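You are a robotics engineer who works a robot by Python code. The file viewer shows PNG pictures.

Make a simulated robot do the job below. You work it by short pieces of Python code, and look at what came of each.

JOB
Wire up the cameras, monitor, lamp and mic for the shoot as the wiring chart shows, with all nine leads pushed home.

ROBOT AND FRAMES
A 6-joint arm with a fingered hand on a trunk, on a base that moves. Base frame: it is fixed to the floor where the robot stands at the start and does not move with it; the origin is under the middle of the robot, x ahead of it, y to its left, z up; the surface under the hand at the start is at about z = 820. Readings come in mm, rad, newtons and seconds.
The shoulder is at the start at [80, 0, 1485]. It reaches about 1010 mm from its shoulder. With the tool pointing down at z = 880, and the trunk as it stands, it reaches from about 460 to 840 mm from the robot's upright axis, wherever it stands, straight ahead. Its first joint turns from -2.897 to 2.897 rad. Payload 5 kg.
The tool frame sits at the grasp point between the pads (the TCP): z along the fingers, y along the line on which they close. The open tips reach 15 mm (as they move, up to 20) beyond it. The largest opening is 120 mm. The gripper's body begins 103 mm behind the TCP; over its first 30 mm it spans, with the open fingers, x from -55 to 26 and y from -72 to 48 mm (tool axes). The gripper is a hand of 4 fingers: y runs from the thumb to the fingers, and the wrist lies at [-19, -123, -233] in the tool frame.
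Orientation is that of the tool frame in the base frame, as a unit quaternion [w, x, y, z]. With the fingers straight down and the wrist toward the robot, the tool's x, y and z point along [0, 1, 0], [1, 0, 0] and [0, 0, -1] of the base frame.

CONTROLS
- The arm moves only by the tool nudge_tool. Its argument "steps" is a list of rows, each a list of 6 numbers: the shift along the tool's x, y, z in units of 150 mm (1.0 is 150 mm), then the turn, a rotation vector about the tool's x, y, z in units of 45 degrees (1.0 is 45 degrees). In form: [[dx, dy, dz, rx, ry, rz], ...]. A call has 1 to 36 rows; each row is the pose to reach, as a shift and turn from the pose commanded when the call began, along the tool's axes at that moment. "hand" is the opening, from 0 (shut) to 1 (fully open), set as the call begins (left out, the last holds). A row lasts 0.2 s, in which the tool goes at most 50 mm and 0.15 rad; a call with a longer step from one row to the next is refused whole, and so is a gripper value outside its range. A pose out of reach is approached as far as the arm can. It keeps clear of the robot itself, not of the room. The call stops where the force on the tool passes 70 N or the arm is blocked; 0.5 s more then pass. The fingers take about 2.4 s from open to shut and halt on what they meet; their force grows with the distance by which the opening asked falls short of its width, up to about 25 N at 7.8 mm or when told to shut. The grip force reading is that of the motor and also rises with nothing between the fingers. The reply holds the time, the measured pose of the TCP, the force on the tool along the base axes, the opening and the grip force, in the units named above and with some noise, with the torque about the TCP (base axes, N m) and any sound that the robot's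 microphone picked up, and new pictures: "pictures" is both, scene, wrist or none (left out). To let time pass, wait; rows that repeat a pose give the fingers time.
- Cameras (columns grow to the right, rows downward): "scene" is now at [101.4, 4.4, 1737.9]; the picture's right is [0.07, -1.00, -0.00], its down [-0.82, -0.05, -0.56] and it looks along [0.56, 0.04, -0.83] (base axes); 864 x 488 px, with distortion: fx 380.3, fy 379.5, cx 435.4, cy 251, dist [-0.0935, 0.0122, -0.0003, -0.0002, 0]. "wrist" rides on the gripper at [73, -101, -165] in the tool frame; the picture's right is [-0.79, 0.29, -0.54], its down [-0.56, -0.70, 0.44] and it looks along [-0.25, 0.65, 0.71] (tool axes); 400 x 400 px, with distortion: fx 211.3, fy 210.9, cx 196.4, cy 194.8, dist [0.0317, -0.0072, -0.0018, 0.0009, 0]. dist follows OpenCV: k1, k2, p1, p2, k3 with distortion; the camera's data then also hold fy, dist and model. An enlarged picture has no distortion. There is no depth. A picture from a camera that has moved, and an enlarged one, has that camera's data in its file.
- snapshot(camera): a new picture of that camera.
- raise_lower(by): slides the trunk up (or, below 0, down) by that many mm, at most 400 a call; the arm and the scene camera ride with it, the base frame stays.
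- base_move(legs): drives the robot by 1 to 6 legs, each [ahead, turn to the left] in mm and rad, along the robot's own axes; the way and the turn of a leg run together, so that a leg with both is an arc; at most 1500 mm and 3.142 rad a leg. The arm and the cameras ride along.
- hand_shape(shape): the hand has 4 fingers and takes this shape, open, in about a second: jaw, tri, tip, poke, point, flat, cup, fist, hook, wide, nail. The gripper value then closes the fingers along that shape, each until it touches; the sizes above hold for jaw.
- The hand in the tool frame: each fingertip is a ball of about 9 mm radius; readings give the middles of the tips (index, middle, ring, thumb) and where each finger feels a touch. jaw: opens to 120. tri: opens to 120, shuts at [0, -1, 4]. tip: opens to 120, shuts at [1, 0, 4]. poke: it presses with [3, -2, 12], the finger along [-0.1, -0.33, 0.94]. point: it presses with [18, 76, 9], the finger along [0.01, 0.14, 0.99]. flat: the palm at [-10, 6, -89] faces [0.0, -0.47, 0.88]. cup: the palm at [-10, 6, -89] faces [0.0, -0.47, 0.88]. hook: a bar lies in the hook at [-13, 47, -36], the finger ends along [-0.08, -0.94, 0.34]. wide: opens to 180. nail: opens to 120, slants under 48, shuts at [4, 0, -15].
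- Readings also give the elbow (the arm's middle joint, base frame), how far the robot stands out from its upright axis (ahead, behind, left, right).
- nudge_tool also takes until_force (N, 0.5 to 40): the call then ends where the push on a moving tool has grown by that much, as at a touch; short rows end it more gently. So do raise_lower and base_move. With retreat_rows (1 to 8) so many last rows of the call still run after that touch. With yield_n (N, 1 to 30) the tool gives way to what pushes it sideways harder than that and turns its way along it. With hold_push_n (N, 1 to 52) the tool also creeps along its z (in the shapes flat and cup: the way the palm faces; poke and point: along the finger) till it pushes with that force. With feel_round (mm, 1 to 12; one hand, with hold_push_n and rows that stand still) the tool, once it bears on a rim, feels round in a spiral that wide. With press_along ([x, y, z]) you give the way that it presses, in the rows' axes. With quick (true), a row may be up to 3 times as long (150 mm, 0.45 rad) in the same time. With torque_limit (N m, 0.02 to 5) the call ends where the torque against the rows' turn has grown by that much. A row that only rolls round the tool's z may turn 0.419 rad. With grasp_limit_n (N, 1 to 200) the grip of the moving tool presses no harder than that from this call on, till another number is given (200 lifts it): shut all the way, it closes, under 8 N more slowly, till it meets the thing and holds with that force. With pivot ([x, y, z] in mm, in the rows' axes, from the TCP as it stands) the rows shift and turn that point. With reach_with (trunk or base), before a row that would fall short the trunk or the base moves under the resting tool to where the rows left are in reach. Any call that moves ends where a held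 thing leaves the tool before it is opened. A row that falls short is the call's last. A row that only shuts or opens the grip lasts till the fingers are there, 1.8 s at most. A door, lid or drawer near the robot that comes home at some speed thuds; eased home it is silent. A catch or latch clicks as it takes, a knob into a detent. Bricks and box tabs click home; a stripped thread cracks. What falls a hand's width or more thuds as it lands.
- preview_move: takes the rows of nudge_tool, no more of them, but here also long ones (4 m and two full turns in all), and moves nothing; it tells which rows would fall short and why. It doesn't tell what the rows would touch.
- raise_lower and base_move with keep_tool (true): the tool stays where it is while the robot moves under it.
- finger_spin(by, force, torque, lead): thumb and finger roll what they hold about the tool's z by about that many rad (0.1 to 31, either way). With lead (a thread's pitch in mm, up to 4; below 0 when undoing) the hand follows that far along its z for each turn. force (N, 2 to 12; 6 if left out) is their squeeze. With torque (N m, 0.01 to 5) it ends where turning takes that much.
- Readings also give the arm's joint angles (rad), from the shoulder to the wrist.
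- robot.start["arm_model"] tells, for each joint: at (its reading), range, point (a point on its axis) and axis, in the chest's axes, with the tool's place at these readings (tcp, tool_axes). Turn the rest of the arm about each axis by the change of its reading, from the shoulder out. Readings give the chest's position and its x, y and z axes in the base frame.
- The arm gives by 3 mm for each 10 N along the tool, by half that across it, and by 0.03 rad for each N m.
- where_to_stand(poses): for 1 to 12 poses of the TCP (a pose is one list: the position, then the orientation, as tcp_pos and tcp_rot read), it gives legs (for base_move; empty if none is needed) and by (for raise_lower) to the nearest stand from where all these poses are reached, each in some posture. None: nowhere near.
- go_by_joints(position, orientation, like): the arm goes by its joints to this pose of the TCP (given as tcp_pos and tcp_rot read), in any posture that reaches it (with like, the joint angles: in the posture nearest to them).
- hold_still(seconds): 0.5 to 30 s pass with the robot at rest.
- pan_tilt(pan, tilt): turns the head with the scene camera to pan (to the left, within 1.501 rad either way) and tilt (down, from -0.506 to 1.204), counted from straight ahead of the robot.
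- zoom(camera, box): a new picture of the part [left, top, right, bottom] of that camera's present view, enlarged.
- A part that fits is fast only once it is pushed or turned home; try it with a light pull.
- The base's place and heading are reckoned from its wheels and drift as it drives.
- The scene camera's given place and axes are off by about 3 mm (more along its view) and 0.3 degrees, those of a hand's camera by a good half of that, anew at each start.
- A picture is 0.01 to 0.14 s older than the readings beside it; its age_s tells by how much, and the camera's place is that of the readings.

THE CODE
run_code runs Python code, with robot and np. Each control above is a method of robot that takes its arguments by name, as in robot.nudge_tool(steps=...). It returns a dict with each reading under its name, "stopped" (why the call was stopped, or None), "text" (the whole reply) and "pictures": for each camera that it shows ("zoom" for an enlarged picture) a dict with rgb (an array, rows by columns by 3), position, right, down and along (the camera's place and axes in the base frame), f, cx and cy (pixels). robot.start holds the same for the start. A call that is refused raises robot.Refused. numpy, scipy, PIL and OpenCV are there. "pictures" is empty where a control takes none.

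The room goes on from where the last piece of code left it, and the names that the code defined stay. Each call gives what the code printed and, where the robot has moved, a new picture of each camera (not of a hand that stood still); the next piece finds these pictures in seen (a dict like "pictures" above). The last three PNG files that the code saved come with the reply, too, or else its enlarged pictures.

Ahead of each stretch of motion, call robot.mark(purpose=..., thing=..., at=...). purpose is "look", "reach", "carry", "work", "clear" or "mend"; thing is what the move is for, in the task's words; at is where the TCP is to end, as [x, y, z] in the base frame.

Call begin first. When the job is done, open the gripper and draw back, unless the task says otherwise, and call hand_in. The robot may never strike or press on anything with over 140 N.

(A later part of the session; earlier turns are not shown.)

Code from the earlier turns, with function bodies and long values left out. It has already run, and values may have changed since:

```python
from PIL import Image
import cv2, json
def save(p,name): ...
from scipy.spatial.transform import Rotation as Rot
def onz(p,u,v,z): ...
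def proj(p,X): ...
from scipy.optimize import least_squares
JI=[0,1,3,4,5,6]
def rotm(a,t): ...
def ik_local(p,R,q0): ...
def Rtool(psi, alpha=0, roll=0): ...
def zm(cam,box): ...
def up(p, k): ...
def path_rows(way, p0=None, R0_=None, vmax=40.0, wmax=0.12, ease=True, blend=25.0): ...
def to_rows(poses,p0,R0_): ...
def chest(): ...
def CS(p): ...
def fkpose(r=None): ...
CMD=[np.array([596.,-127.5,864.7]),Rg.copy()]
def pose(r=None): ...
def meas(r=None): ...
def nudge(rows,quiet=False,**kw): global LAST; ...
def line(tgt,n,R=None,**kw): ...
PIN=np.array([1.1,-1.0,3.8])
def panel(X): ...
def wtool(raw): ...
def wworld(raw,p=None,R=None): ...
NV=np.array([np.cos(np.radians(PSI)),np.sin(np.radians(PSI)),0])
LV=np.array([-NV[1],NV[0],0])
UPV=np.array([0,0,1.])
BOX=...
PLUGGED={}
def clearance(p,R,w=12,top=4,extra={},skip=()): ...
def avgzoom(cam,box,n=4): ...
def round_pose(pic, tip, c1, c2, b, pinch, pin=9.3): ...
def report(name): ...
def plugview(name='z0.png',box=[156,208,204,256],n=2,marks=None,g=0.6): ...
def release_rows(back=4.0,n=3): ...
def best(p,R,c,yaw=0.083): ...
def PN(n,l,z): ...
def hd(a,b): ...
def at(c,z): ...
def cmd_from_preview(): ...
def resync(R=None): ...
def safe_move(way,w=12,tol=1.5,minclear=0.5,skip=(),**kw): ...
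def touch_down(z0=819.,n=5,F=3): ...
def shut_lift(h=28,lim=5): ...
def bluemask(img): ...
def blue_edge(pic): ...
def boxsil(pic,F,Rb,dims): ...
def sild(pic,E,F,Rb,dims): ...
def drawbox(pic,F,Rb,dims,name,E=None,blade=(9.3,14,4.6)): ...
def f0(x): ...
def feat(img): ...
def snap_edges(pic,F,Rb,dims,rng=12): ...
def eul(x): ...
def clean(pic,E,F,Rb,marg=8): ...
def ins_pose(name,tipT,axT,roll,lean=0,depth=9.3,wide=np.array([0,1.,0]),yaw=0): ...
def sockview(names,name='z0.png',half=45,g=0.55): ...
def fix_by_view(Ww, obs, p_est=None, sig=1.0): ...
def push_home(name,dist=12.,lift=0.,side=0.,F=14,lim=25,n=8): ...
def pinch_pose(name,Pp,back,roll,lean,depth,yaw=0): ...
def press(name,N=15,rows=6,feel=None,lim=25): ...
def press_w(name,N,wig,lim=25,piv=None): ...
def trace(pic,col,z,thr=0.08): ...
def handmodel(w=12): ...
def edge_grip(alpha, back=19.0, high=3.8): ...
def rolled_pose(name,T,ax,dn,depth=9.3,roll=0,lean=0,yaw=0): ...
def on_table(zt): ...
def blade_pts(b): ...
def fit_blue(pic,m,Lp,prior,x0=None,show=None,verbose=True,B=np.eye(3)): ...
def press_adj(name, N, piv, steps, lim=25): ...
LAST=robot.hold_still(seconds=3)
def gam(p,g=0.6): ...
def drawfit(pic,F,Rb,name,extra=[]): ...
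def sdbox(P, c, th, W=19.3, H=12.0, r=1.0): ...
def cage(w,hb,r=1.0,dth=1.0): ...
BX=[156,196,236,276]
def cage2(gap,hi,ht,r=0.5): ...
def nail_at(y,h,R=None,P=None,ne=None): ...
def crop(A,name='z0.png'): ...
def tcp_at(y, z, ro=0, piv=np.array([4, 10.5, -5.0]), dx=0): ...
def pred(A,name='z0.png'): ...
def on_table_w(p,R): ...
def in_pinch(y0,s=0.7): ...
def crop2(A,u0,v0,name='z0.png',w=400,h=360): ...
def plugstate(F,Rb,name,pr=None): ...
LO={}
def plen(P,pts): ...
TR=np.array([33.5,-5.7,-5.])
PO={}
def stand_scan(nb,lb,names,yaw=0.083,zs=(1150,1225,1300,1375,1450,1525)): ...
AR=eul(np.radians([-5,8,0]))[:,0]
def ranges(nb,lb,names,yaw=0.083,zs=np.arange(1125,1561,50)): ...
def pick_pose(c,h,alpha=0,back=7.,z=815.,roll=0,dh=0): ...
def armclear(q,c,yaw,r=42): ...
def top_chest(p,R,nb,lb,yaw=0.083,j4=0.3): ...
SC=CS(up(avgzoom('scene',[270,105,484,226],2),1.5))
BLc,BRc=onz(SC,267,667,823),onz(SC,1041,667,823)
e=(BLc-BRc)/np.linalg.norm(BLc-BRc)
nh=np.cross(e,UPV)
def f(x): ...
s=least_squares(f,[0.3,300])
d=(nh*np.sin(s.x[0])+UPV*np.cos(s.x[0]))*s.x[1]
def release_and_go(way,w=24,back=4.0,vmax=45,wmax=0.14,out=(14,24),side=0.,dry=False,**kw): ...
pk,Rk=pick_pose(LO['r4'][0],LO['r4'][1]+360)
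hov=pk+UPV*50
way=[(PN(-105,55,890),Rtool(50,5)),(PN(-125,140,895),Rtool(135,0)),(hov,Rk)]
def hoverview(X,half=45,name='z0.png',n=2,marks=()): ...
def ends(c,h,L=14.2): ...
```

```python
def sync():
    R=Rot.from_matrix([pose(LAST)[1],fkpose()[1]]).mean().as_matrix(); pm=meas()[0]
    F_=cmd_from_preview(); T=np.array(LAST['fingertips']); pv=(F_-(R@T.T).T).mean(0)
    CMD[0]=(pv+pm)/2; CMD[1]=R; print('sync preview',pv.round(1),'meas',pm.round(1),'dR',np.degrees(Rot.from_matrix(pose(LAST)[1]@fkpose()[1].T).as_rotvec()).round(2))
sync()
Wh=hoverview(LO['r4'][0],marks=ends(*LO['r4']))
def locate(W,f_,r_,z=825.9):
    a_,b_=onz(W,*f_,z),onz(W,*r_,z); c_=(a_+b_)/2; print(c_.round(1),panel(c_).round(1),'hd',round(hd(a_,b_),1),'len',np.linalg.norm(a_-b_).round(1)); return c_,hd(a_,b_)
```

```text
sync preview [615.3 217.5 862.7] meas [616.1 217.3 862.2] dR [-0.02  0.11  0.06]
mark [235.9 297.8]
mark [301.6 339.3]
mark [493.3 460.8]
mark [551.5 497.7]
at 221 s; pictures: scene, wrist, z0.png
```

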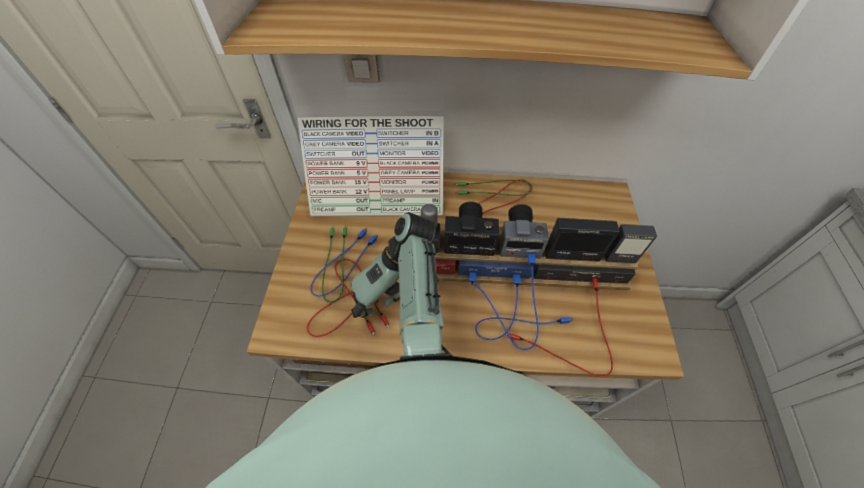

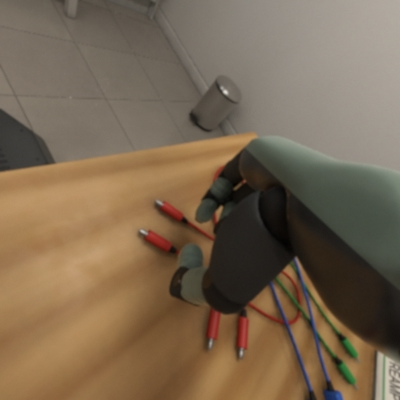

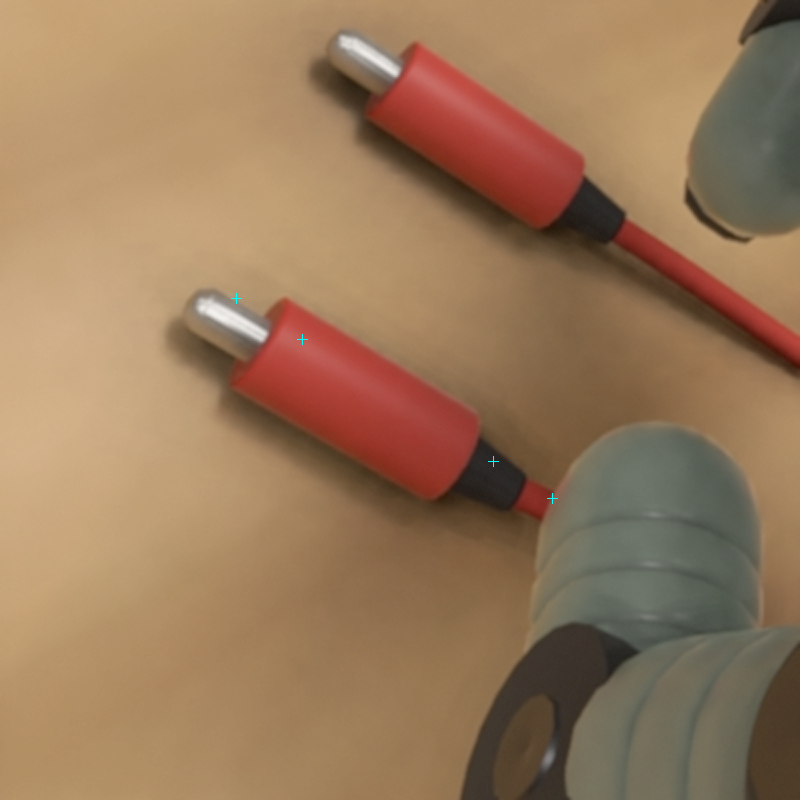

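```python
cT,hT=locate(Wh,(258.5,343),(455.5,460)); cN,_=locate(Wh,(392,79),(563,195))
def go_pick(cT,hT,alpha=0,s1=0.,s2=0.,back=7.,lift=26,roll=0,lim=5,vmax=25):
    pk,Rk=pick_pose(cT,hT,alpha,back,roll=roll); y=Rk[:,1].copy(); y[2]=0
    p0,R0_=pose()
    poses=path_rows([(pk-y*s1+UPV*22,Rk),(pk-y*s1+UPV*7,Rk)],vmax=vmax,blend=8.,ease=False)+[(pk-y*(s1+s2)/2+UPV*4.5,Rk)]
    r=nudge(to_rows(poses,p0,R0_),quiet=True); print('near',r['stopped'],r['contact_force'],r.get('touch'))
    p0,R0_=pose()
    r=nudge(to_rows([(pk-y*s2+UPV*(2.6-1.6*k),Rk) for k in range(5)],p0,R0_),until_force=3,quiet=True); CMD[1]=Rk; CMD[0][:2]=(pk-y*s2)[:2]
    print('down z',CMD[0][2].round(1),r['contact_force'],r.get('touch'),(r['stopped'] or '')[:20])
    if lift: return shut_lift(lift,lim)
print('neighbour',((cN-cT)@Rtool(hT,0)).round(1))
r=go_pick(cT,hT,s1=6,s2=9.5)
P=plugview()
```

```text
[601.6 202.9 825.9] [-142.8  225.4  825.9] hd -141.2 len 28.2
[575.7 234.7 825.9] [-165.9  259.3  825.9] hd -142.3 len 28.2
neighbour [ 0.2 41.   0. ]
near None [-0.5, 0.1, 1.2] [[0.8, 44.0, -16.3], None, None, None]
down z 818.6 [0.2, 0.9, 0.3] [[0.7, 44.5, -15.6], None, None, None] stopped in row 3: th
shut: w 9.4 ff 5.0 touch [[1.5, 10.1, -10.0], None, None, [0.0, -0.3, -10.2]] z 815.3
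lift: w 9.3 ff 5.2 touch [[0.6, 10.2, -10.0], None, None, [0.8, -1.2, -10.6]] tips [4.4, 17.1, -14.8] [2.9, -9.7, -18.3] stop None
at 228 s; pictures: scene, wrist, z0.png
```

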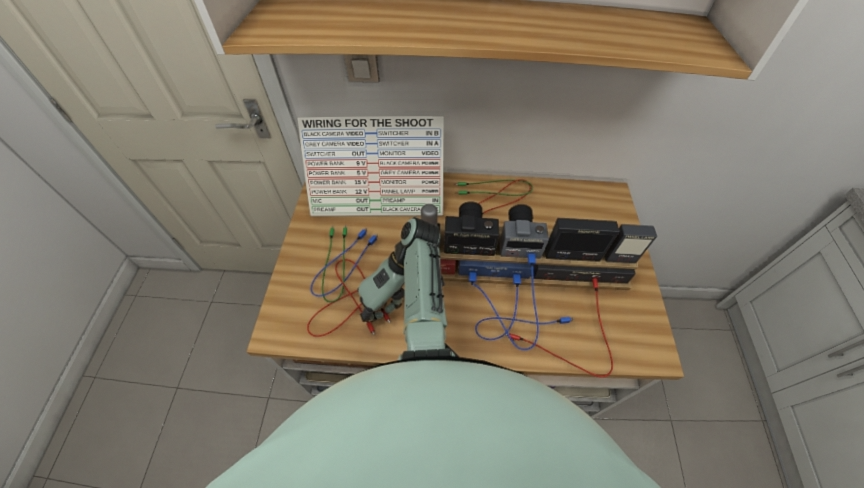

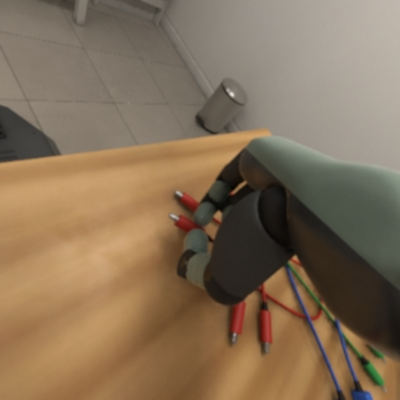

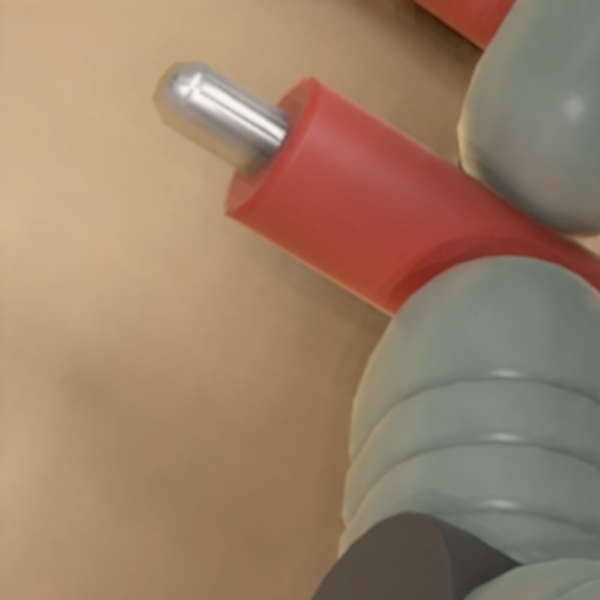

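```python
pH,RH=ins_pose('V5',TR,AR,12,1,depth=-20)
robot.mark(purpose='carry',thing='red lead plug to power bank 5 V',at=[float(v) for v in pH+NV*29])
p0,R0_=pose()
way=[(p0+UPV*30-LV*15,Rtool(205,0)),(PN(-135,90,900),Rtool(125,0)),(PN(-125,-110,900),Rtool(40,4,4)),(pH-NV*30+UPV*18,RH),(pH,RH)]
r=safe_move(way,vmax=45,wmax=0.14,grasp_limit_n=15)
P=plugview()
```

```text
ik err 0.0 q end [ 0.4   0.34  1.24 -0.39 -1.34  1.35] clear (18.8, 'flange', 'michead')
t 234.5 p [ 727.  -223.4  847.9] F [0.0, 0.5, 0.2] T [-0.01, 0.0, 0.0] w 6.2 ff 14.9 stop None
   tips [4.2, 15.5, -14.9] [4.3, -9.1, -16.9] q [0.407, 0.332, 0.0, 1.258, -0.386, -1.344, 1.347]
   > touch: [[-0.5, 9.9, -9.0], -, -, [0.1, -2.4, -8.6]]
   > joints allow a turn about the tool's z of: [1.047, -2.443]
   cmd [ 728.65  -223.729  846.041] fk [ 726.25  -224.527  847.495] dR [ 0.032 -0.09   0.114]
at 234 s; pictures: scene, wrist, z0.png
```

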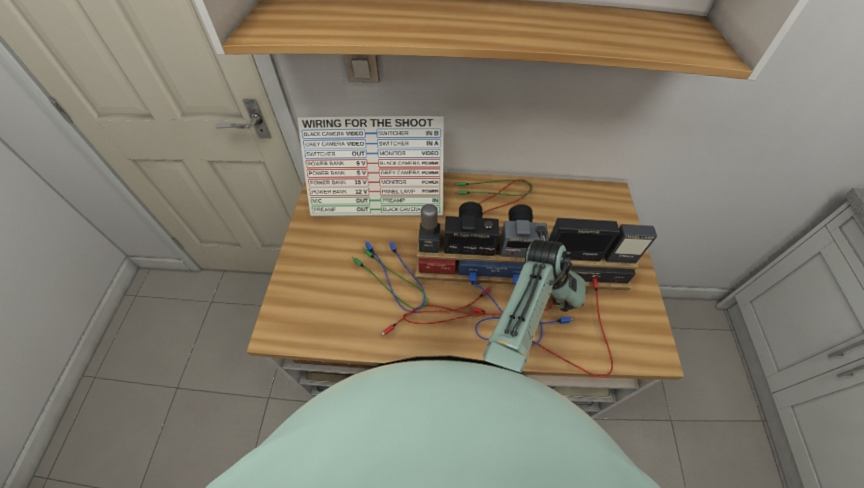

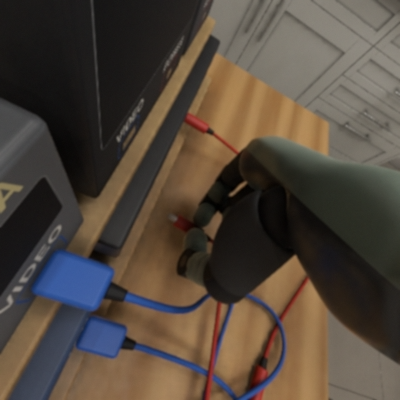

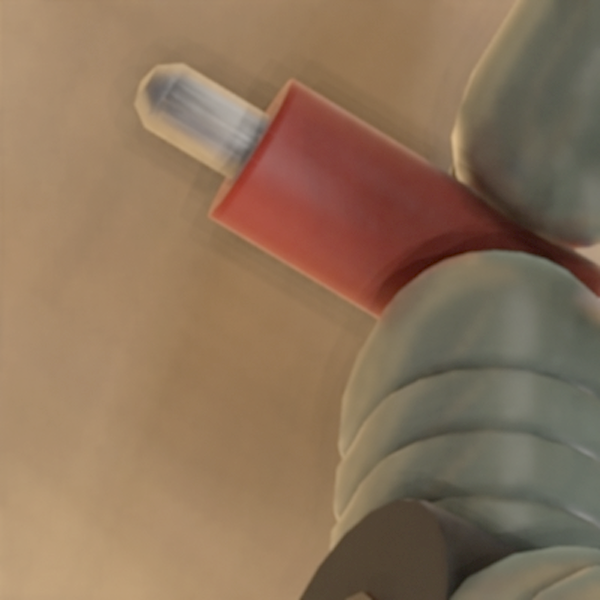

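```python
SL=CS(up(avgzoom('scene',[330,222,580,363],3),1.5)); save(SL,'z1.png')
T,ax=round_pose(P,(143,88),(293,79),(210,214),13,np.array([3.,3.3,-9.6]))
```

```text
face [25.463  3.664 -7.822] tip [34.725  3.635 -6.973] yaw -0.2 pitch 5.2 dia 11.63 grip behind face 22.5 miss 0.5 tip px [143.357  84.385]
at 234 s; pictures: z1.png
```

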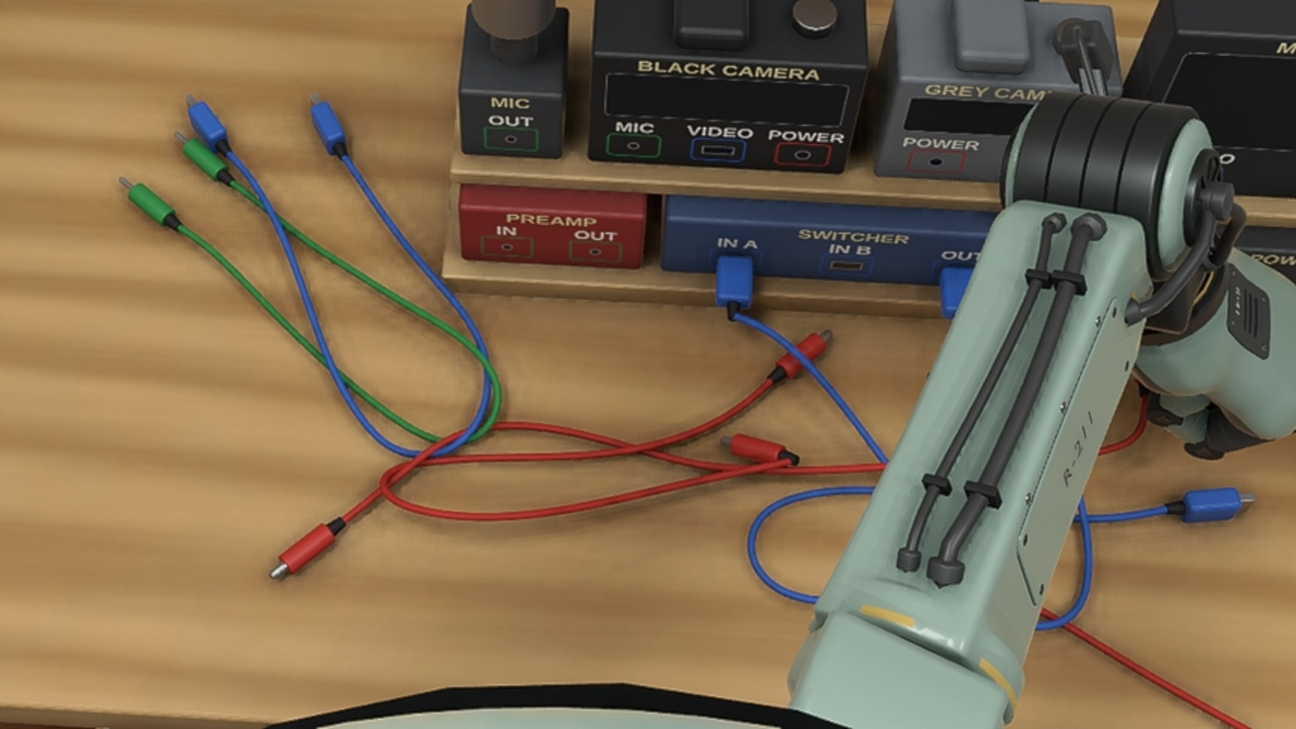

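```python
sync()
tipT,axT=T,ax
for ro,le in ((12,1),(12,3),(14,3)): print(ro,le,clearance(*ins_pose('V5',tipT,axT,ro,le,depth=12),12,3))
def insert_round(name,ro,le,pre=-7,yaw=0):
    p1,R1=ins_pose(name,tipT,axT,ro,le,depth=pre,yaw=yaw); p0,R0_=pose()
    robot.mark(purpose='work',thing='plug into socket '+name,at=[float(v) for v in p1+NV*(9.3-pre)])
    n=max(2,int(np.ceil(max(np.linalg.norm(p1-p0)/9,np.linalg.norm(Rot.from_matrix(R1@R0_.T).as_rotvec())/0.08))))
    r=line(p1,n,R=R1,quiet=True); report(name)
    r=line(p1+NV*(5-pre),5,until_force=4,quiet=True); CMD[1]=R1; print('enter:',(r['stopped'] or 'free')[:30]); report(name); return r
r=insert_round('V5',12,2)
```

```text
sync preview [ 726.3 -224.2  848. ] meas [ 726.6 -224.   847.7] dR [0.12 0.01 0.13]
12 1 [(7.7, 'thumb', 'plug GCVID'), (9.3, 'index', 'low'), (12.2, 'thumb', 'low')]
12 3 [(9.3, 'thumb', 'plug GCVID'), (9.4, 'index', 'low'), (11.8, 'index', 'base')]
14 3 [(9.4, 'index', 'low'), (11.3, 'thumb', 'plug GCVID'), (11.6, 'index', 'base')]
   tip rel socket: meas [-7.6  0.3 -0.1] cmd [-7.  0.  0.] F panel [ 0.9  0.1 -0.5]
enter: free
   tip rel socket: meas [ 3.5  0.1 -0.2] cmd [5. 0. 0.] F panel [-4.2  0.4  1.5]
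at 237 s; pictures: scene, wrist
```

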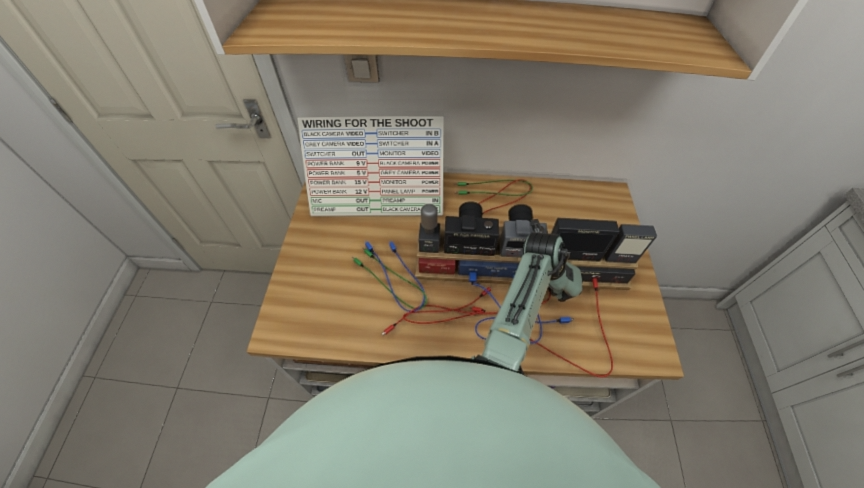

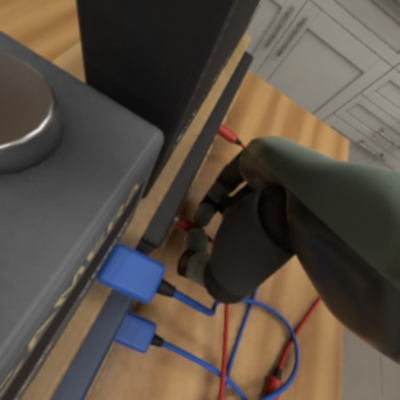

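```python
r=push_home('V5',dist=11,lift=1.0)
P=plugview(marks=[tipT,tipT-axT*9.3],box=[150,200,210,260])
```

```text
push: stop None | heard ['heard: snap'] w 6.5 ff 24.7 touch [[0.9, 9.4, -10.2], None, None, [-1.3, -0.1, -11.1]] T [0.03, -0.12, -0.1]
   tip rel socket: meas [12.  -2.   2.7] cmd [16.  0.  1.] F panel [-8.3 -0.9  1.2]
at 239 s; pictures: scene, wrist, z0.png
```

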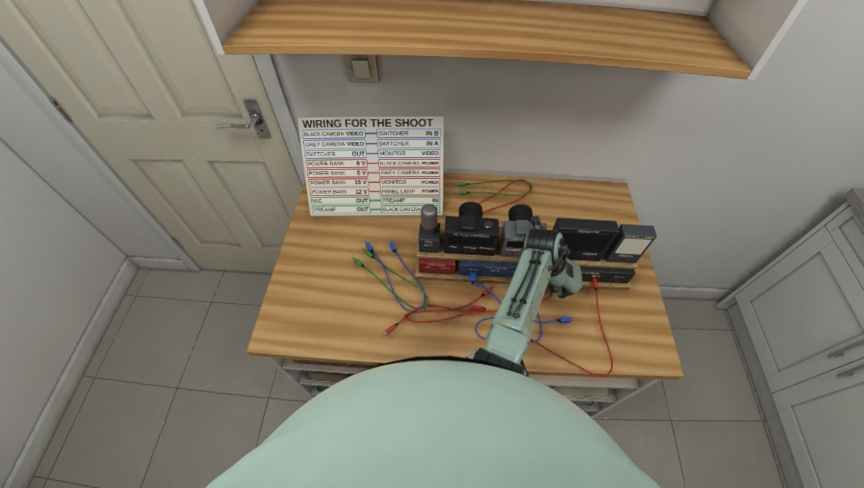

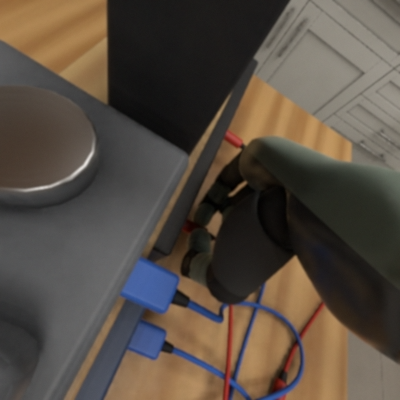

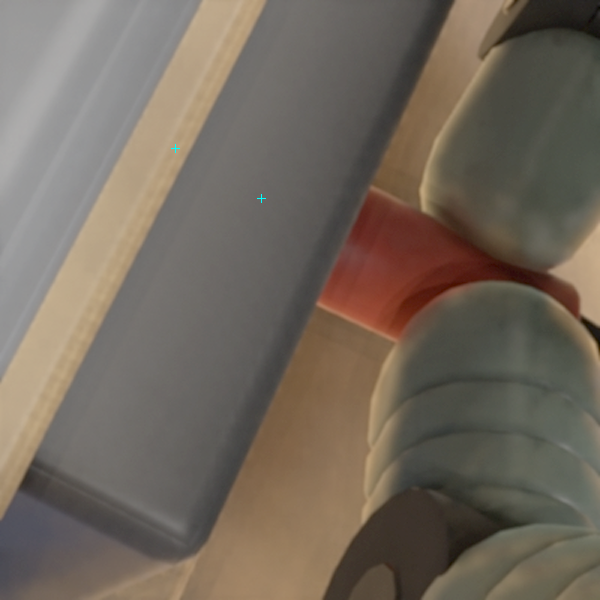

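```python
PLUGGED['V5']='red'
Z1=CS(up(avgzoom('scene',[380,280,470,331],4),1.6)); save(Z1,'z0.png')
Z2=CS(up(avgzoom('scene',[435,275,525,326],4),1.6)); save(Z2,'z1.png')
Z3=CS(up(avgzoom('scene',[340,235,450,297],4),1.6)); save(Z3,'z2.png')
```

```text
at 239 s; pictures: z0.png, z1.png, z2.png
```

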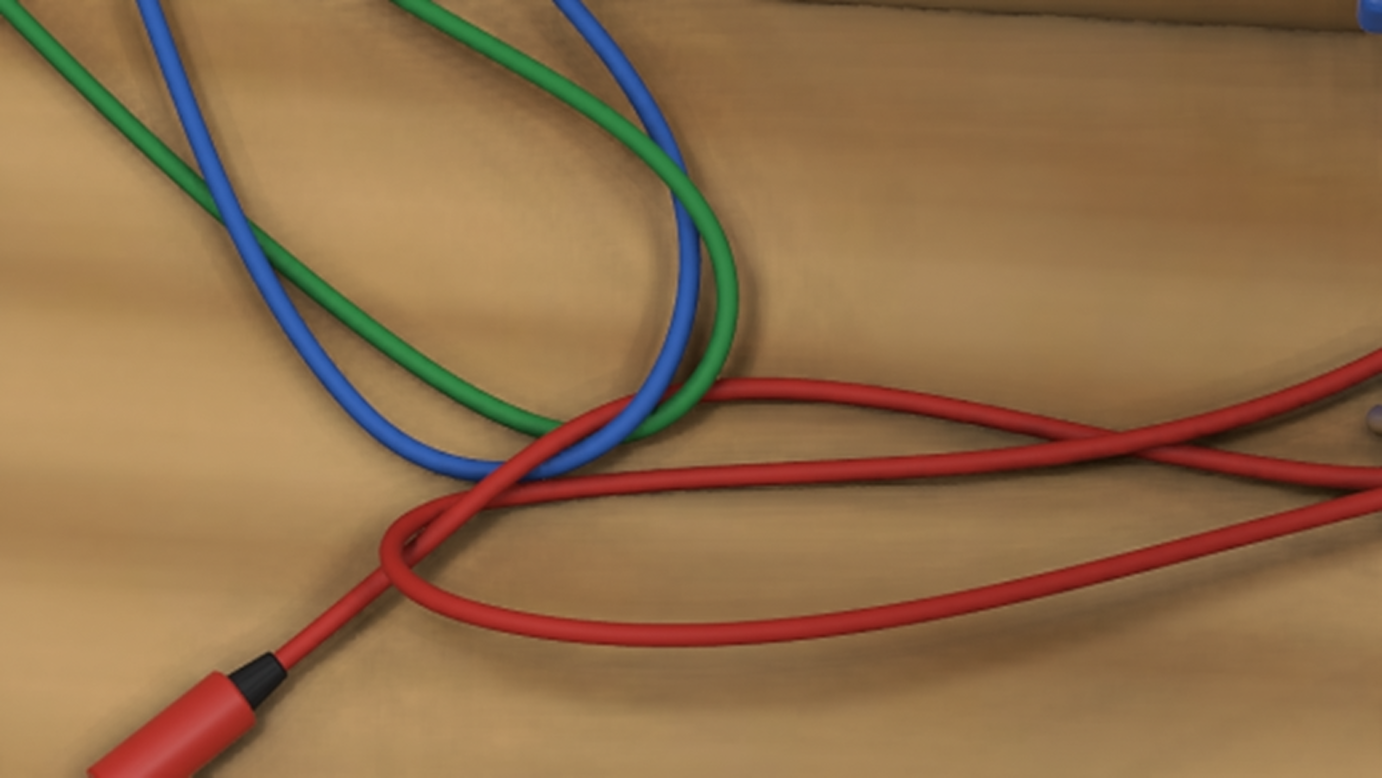

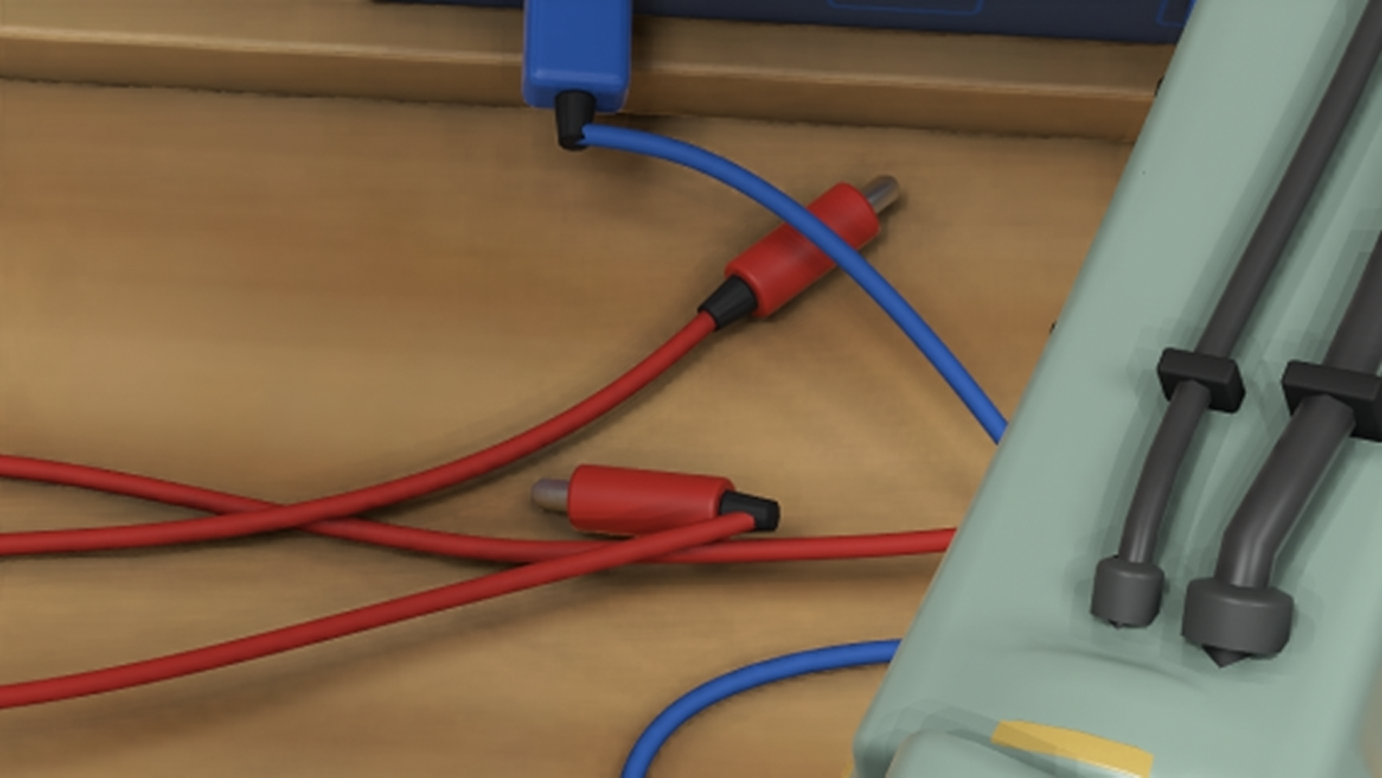

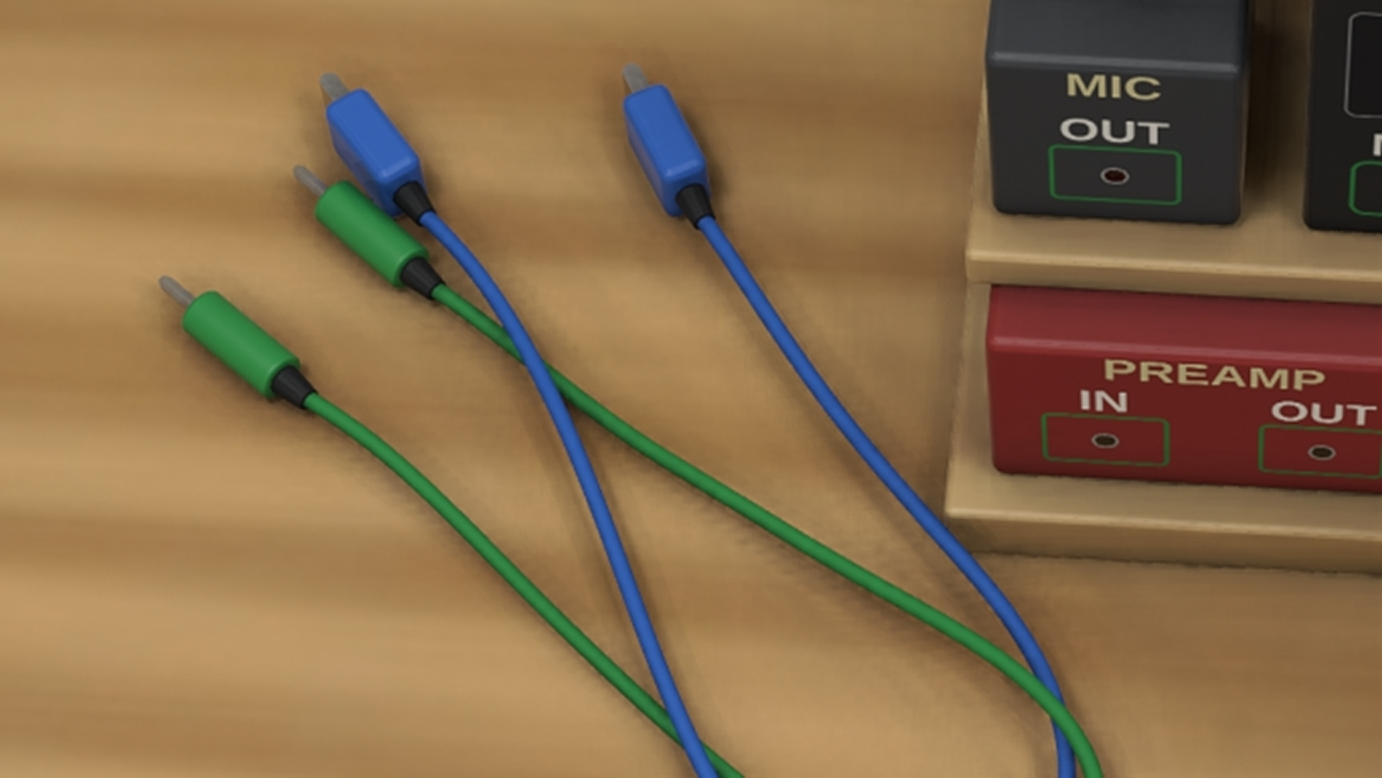

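```python
PX={'g1':(Z3,(197,307),(283,380),825.3),'g2':(Z3,(332,196),(411,270),825.3),'bE':(Z3,(345,112),(402,192),829.5),'bF':(Z3,(645,108),(688,192),829.5),
'r2':(Z2,(860,205),(748,293),826),'r1':(Z2,(575,496),(724,508),826)}
for k,(P_,f_,r_,z) in PX.items():
    print(k,end=' '); LO[k]=locate(P_,f_,r_,z)
LO['r3']=locate(SL,(286,565),(330,531))
nm=[]
for k in ('g1','g2','bF','r1','r2','r3'):
    PO[k]=pick_pose(*LO[k]); nm.append(k)
PO['bF10']=pick_pose(*LO['bF'],roll=10); PO['bFl']=pick_pose(LO['bF'][0]+LV*25,LO['bF'][1])
R=Rtool(LO['bE'][1],47); PO['bEtilt']=(at(LO['bE'][0],833)-R[:,0]*5-R@PIN,R)
ranges(-648,67,nm+['bF10','bFl','bEtilt','SWB','BCVID','PREOUT','BCMIC'],zs=np.arange(1150,1561,25))
ranges(-574,72,nm+['bF10','bFl','bEtilt','SWB','BCVID','PREOUT','BCMIC'],zs=np.arange(1150,1561,25))
print(clearance(*PO['bF'],18,3,skip=('table',)), ((LO['g2'][0]-LO['bE'][0])@Rtool(LO['bE'][1],0)).round(1),((LO['bE'][0]-LO['bF'][0])@Rtool(LO['bF'][1],0)).round(1))
```

```text
g1 [767.7 321.8 825.3] [ 32.7 329.7 825.3] hd 56.4 len 30.1
g2 [802.5 299.1 825.3] [ 65.5 304.1 825.3] hd 53.0 len 29.6
bE [822.6 303.  829.5] [ 85.9 306.3 829.5] hd 42.8 len 28.2
bF [833.6 234.1 829.5] [ 91.  236.7 829.5] hd 34.2 len 27.1
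r2 [727.7 -56.3 826. ] [-39.3 -43.6 826. ] hd -41.8 len 28.6
r1 [672.5 -32.5 826. ] [-92.3 -15.2 826. ] hd 93.5 len 26.6
[577.9 190.2 825.9] [-167.5  214.7  825.9] hd 139.5 len 28.1
(-648, 67, 0.083) g1:1150-1525  g2:1150-1475  bF:1150-1450  r1:1150-1550  r2:1425-1500  r3:1200-1550  bF10:1200-1450  bFl:1150-1425  bEtilt:1150-1550  SWB:1200-1550  BCVID:1150-1550  PREOUT:1325-1550  BCMIC:1300-1550
(-574, 72, 0.083) g1:1200-1550  g2:1200-1550  bF:1250-1525  r1:1175-1550  r2:1475-1550  r3:1200-1550  bF10:1275-1550  bFl:1250-1525  bEtilt:1150-1550  SWB:1225-1550  BCVID:1175-1550  PREOUT:1375-1550  BCMIC:1375-1550
[(13.2, 'palm', 'shelf'), (14.4, 'curled', 'shelf'), (17.9, 'palm', 'micbase')] [-17.4 -10.8   4.2] [ 29.7 -63.2   0. ]
at 239 s; pictures: none, as the robot has not moved
```

```python
cF,hF=LO['bF']; cF=cF+np.array([-3,-3,0]); 
Rg=Rtool(hF,0); yv=Rg[:,1]; Pw=cF-Rg[:,0]*6; NE=np.array([4.5,6.2,-5.5])
for y,h,ro in [(9,17,5),(0,16.6,8),(-10,16.4,10),(-16,13,10)]:
    print(y,clearance(*nail_at(y,h,Rtool(hF,0,ro)),5,2,skip=('table',)))
hp,hR=nail_at(9,50,Rtool(hF,0,3))
way=[(PN(-115,-170,915),Rtool(10,6,4)),(PN(-110,150,960),Rtool(25,0)),(PN(-30,240,968),Rtool(hF,0,2)),(hp+UPV*100,hR)]
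robot.mark(purpose='reach',thing='blue lead plug',at=[float(v) for v in nail_at(9,17)[0]])
r=release_and_go(way,w=22,back=7)
```

```text
9 [(1.6, 'curled', 'shelf'), (6.2, 'palm', 'micbase')]
0 [(7.3, 'curled', 'shelf'), (9.7, 'palm', 'micbase')]
-10 [(14.6, 'curled', 'shelf'), (15.6, 'palm', 'micbase')]
-16 [(18.8, 'palm', 'shelf'), (20.4, 'curled', 'shelf')]
rows 21 ik err 0.0 qmin [-0.5   0.07  0.98 -0.68 -1.9   1.16] qmax [ 0.4   0.68  1.83 -0.37 -1.29  1.42] clear [(-3.4, 'index', 'plug V5'), (-1.6, 'index', 'plug V5'), (9.2, 'index', 'plug V5')]
t 243.7 p [822.8 223.3 966. ] F [-0.2, 1.1, 0.9] T [0.06, 0.01, -0.02] w 23.5 ff 0.0 stop None
   tips [3.2, 20.7, -15.1] [2.5, -21.3, -16.1] q [-0.405, 0.674, 0.0, 1.004, -0.592, -1.599, 1.424]
   > joints allow a turn about the tool's z of: [0.349, -2.618]
   cmd [823.364 223.125 964.632] fk [824.185 223.314 966.422] dR [-0.091 -0.106 -0.267]
at 244 s; pictures: scene, wrist
```

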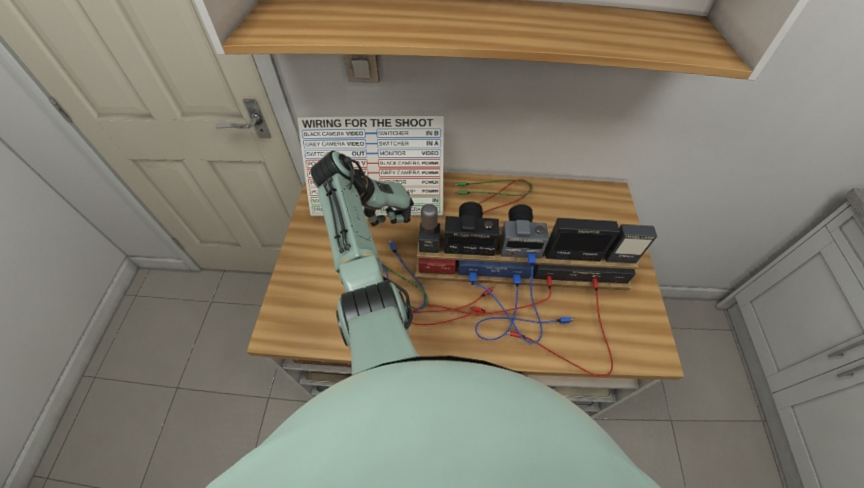

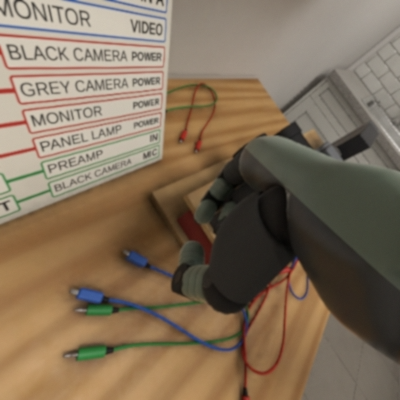

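```python
sync()
WB=wworld(up(avgzoom('wrist',[160,75,245,160],4),2)); Image.fromarray(gam(WB,0.75)).save('z1.png')
WS=wworld(up(avgzoom('wrist',[110,150,250,290],3),2)); img=gam(WS,0.65).copy()
for b in ('base','shelf'):
    lo,hi=BOX[b]
    for n_ in (lo[0],hi[0]):
        for z in (lo[2],hi[2]):
            u,v=proj(WS,PN(n_,hi[1],z)); cv2.drawMarker(img,(int(u),int(v)),(0,255,255),cv2.MARKER_CROSS,11,1)
Image.fromarray(img).save('z2.png')
Wh=hoverview(cF,half=34,marks=ends(cF,hF))
```

```text
sync preview [824.4 222.9 964.9] meas [823.5 223.3 966.2] dR [-0.02  0.04 -0.06]
mark [228.9 306.8]
mark [297.1 344.4]
mark [498.8 455.5]
mark [560.8 489.7]
at 244 s; pictures: scene, wrist, z1.png, z2.png, z0.png
```

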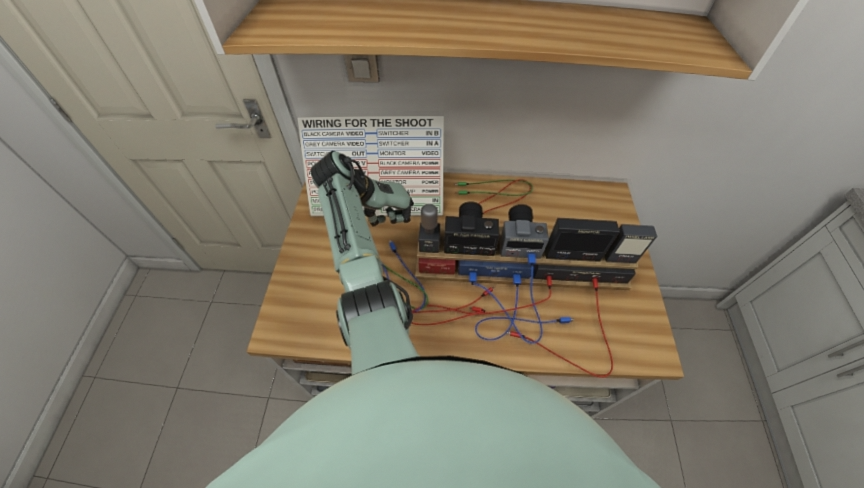

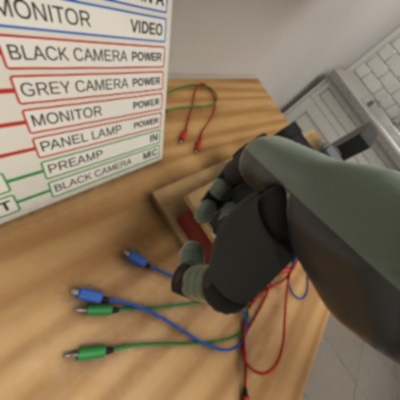

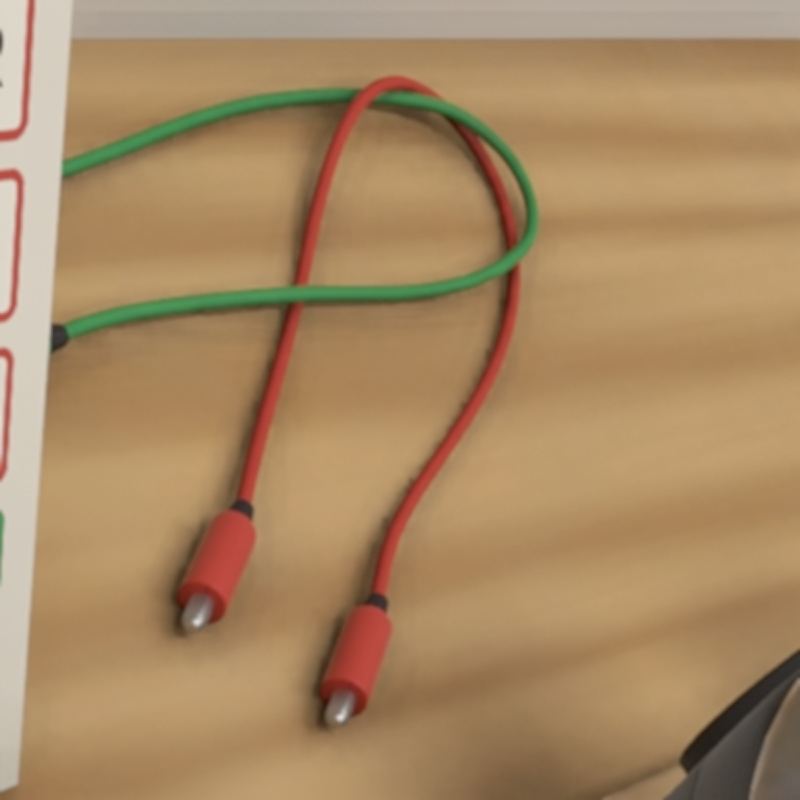

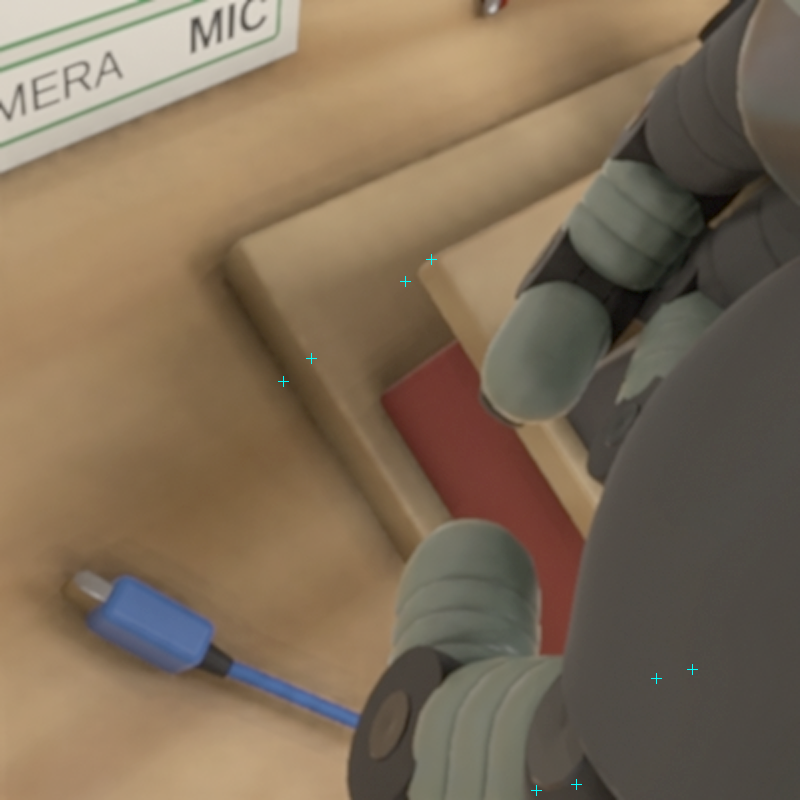

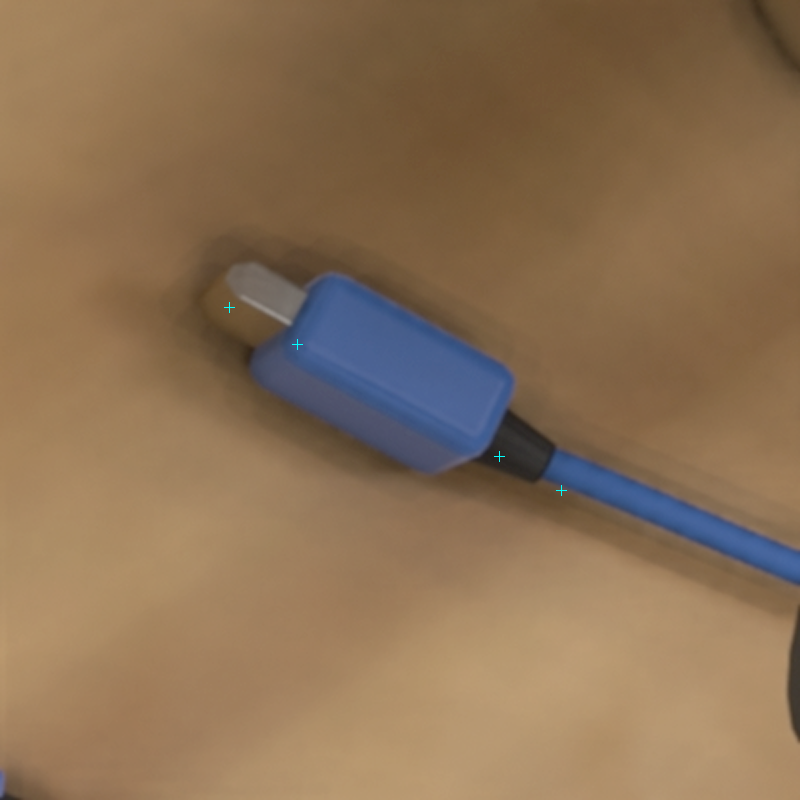

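```python
LO['r6']=locate(WB,(202,601),(234,526)); LO['r5']=locate(WB,(344,697),(369,620))
print('board back',panel(onz(WS,240,241,840)).round(),panel(onz(WS,690,45,840)).round(),'shelf corner',panel(onz(WS,423,262,907)).round())
def fit_edge_world(W,m,Lp,c0,h0,show='z0.png'):
    # on-edge plug on the table; W is a world-frame picture
    B=Rtool(h0,0)@rotm(np.array([1.,0,0]),np.pi/2); F0=c0+B[:,0]*14.2
    pr=lambda F,Rb:[(F[2]-829.5)/0.3,Rb[2,0]/0.01,Rb[2,2]/0.02]
    F,Rb=fit_blue(W,m,Lp,pr,np.r_[F0,0,0,0],B=B); drawfit(W,F,Rb,show)
    c_=F-Rb[:,0]*14.2; h_=np.degrees(np.arctan2(Rb[1,0],Rb[0,0])); print(c_.round(1),panel(c_).round(1),round(h_,1)); return c_,h_
cF,hF=fit_edge_world(Wh,{'nr':(307,294),'nc':(256,263),'nbc':(240,298),'nbr':(290,326)},[(332,271),(380,294),(440,330),(500,364),(515,383),(500,422),(430,474),(380,452),(320,420),(262,387),(249,365)],cF,hF)
for hh in (hF,hF-5):
    Rg=Rtool(hh,0); yv=Rg[:,1]; Pw=cF-Rtool(hF,0)[:,0]*6
    print(hh,[(y,clearance(*nail_at(y,h,Rtool(hh,0,ro)),5,1,skip=('table',))[0]) for y,h,ro in [(9,45,0),(9,17,2),(2,16.8,5),(-5,16.5,8),(-12,16.2,10)]])
```

```text
[1025.1   18.2  825.9] [263.4   5.4 825.9] hd 130.3 len 28.8
[994.1  -7.2 825.9] [230.4 -17.3 825.9] hd 131.1 len 28.7
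board back [170. 159. 840.] [169. -76. 840.] shelf corner [130. 160. 907.]
F [845.9 239.5 829.4] ypr [-0.9  0.1 -0. ] rms 0.91 sd [0.5 0.4 0.5]
[834.2 231.5 829.2] [ 91.3 234.1 829.2] 34.4
34.37662922532922 [(9, (12.5, 'curled', 'shelf')), (9, (4.2, 'curled', 'shelf')), (2, (7.7, 'curled', 'shelf')), (-5, (11.6, 'curled', 'shelf')), (-12, (16.3, 'curled', 'shelf'))]
29.376629225329218 [(9, (13.6, 'curled', 'shelf')), (9, (5.6, 'curled', 'shelf')), (2, (9.3, 'curled', 'shelf')), (-5, (13.3, 'curled', 'shelf')), (-12, (18.2, 'curled', 'shelf'))]
at 244 s; pictures: z0.png
```

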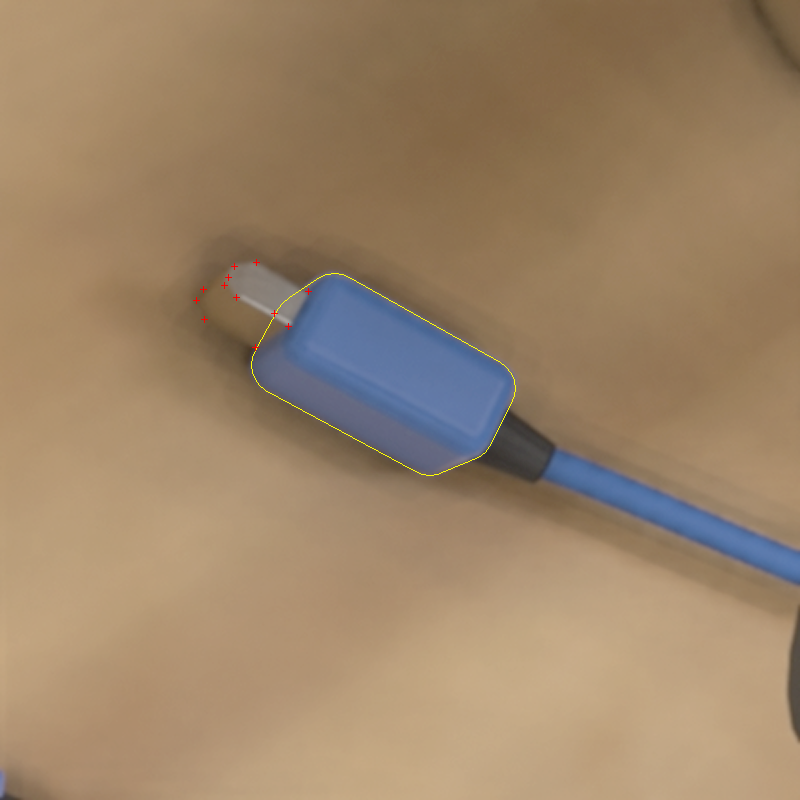

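```python
BOX['base']=([-10,-455,820],[170,160,840]); BOX['shelf']=([13,-450,893],[130,160,907]); BOX['low']=([0,-435,840],[125,148,893])
def trunk(by,**kw):
    global LAST
    r=robot.raise_lower(by=by,**kw); LAST=r
    if not kw.get('keep_tool'): CMD[0]=CMD[0]+UPV*by
    print('trunk',r['chest position'],'stop',r['stopped'],'cmd',CMD[0].round(1),'meas',meas()[0].round(1),'F',r['contact_force']); return r
print(min(clearance(CMD[0]-UPV*d,CMD[1],22,1)[0] for d in range(0,91,10)))
r=trunk(-88); sync()
Rg=Rtool(hF-2,0); yv=Rg[:,1]; Pw=cF-Rtool(hF,0)[:,0]*6; NE=np.array([4,13.0,-5.2])
p0,R0_=pose()
poses=path_rows([nail_at(9.5,40),nail_at(9.5,22)],vmax=20,blend=8,ease=False)+[nail_at(8.5,17),nail_at(3,16.4),nail_at(-3,16.4),nail_at(-9,16.4),nail_at(-14,16.0),nail_at(-17,15.3)]
print(min(clearance(p,R,18,1,skip=('table',))[0] for p,R in poses),[best(*poses[i],chest()[0])[0][3].round(2) for i in (3,-1)])
r=nudge(to_rows(poses,p0,R0_),hand=18/120)
A5=wtool(up(avgzoom('wrist',BX,3),1.5)); c=crop2(A5,40,30)
```

```text
(11.3, 'curled', 'micbase')
trunk [112.1, 4.7, 1413.2] stop None cmd [824.  223.1 877.5] meas [823.2 223.4 878.3] F [-0.9, -0.1, 0.0]
sync preview [823.3 223.4 877.7] meas [823.2 223.4 878.3] dR [ 0.08 -0.16  0.08]
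(9.3, 'curled', 'shelf') [np.float64(0.77), np.float64(0.77)]
t 247.4 p [810.3 251.1 829.3] F [0.7, -0.1, 0.4] T [0.03, -0.02, 0.0] w 17.8 ff 0.2 stop None
   tips [3.8, 18.9, -13.7] [2.7, -18.8, -17.5] q [-0.473, 0.714, 0.0, 0.768, -0.648, -1.494, 1.611]
   > joints allow a turn about the tool's z of: [0.175, -2.618]
   cmd [809.769 251.313 829.9  ] fk [809.977 251.191 829.103] dR [-0.064  0.22   0.144]
at 247 s; pictures: scene, wrist, z0.png
```

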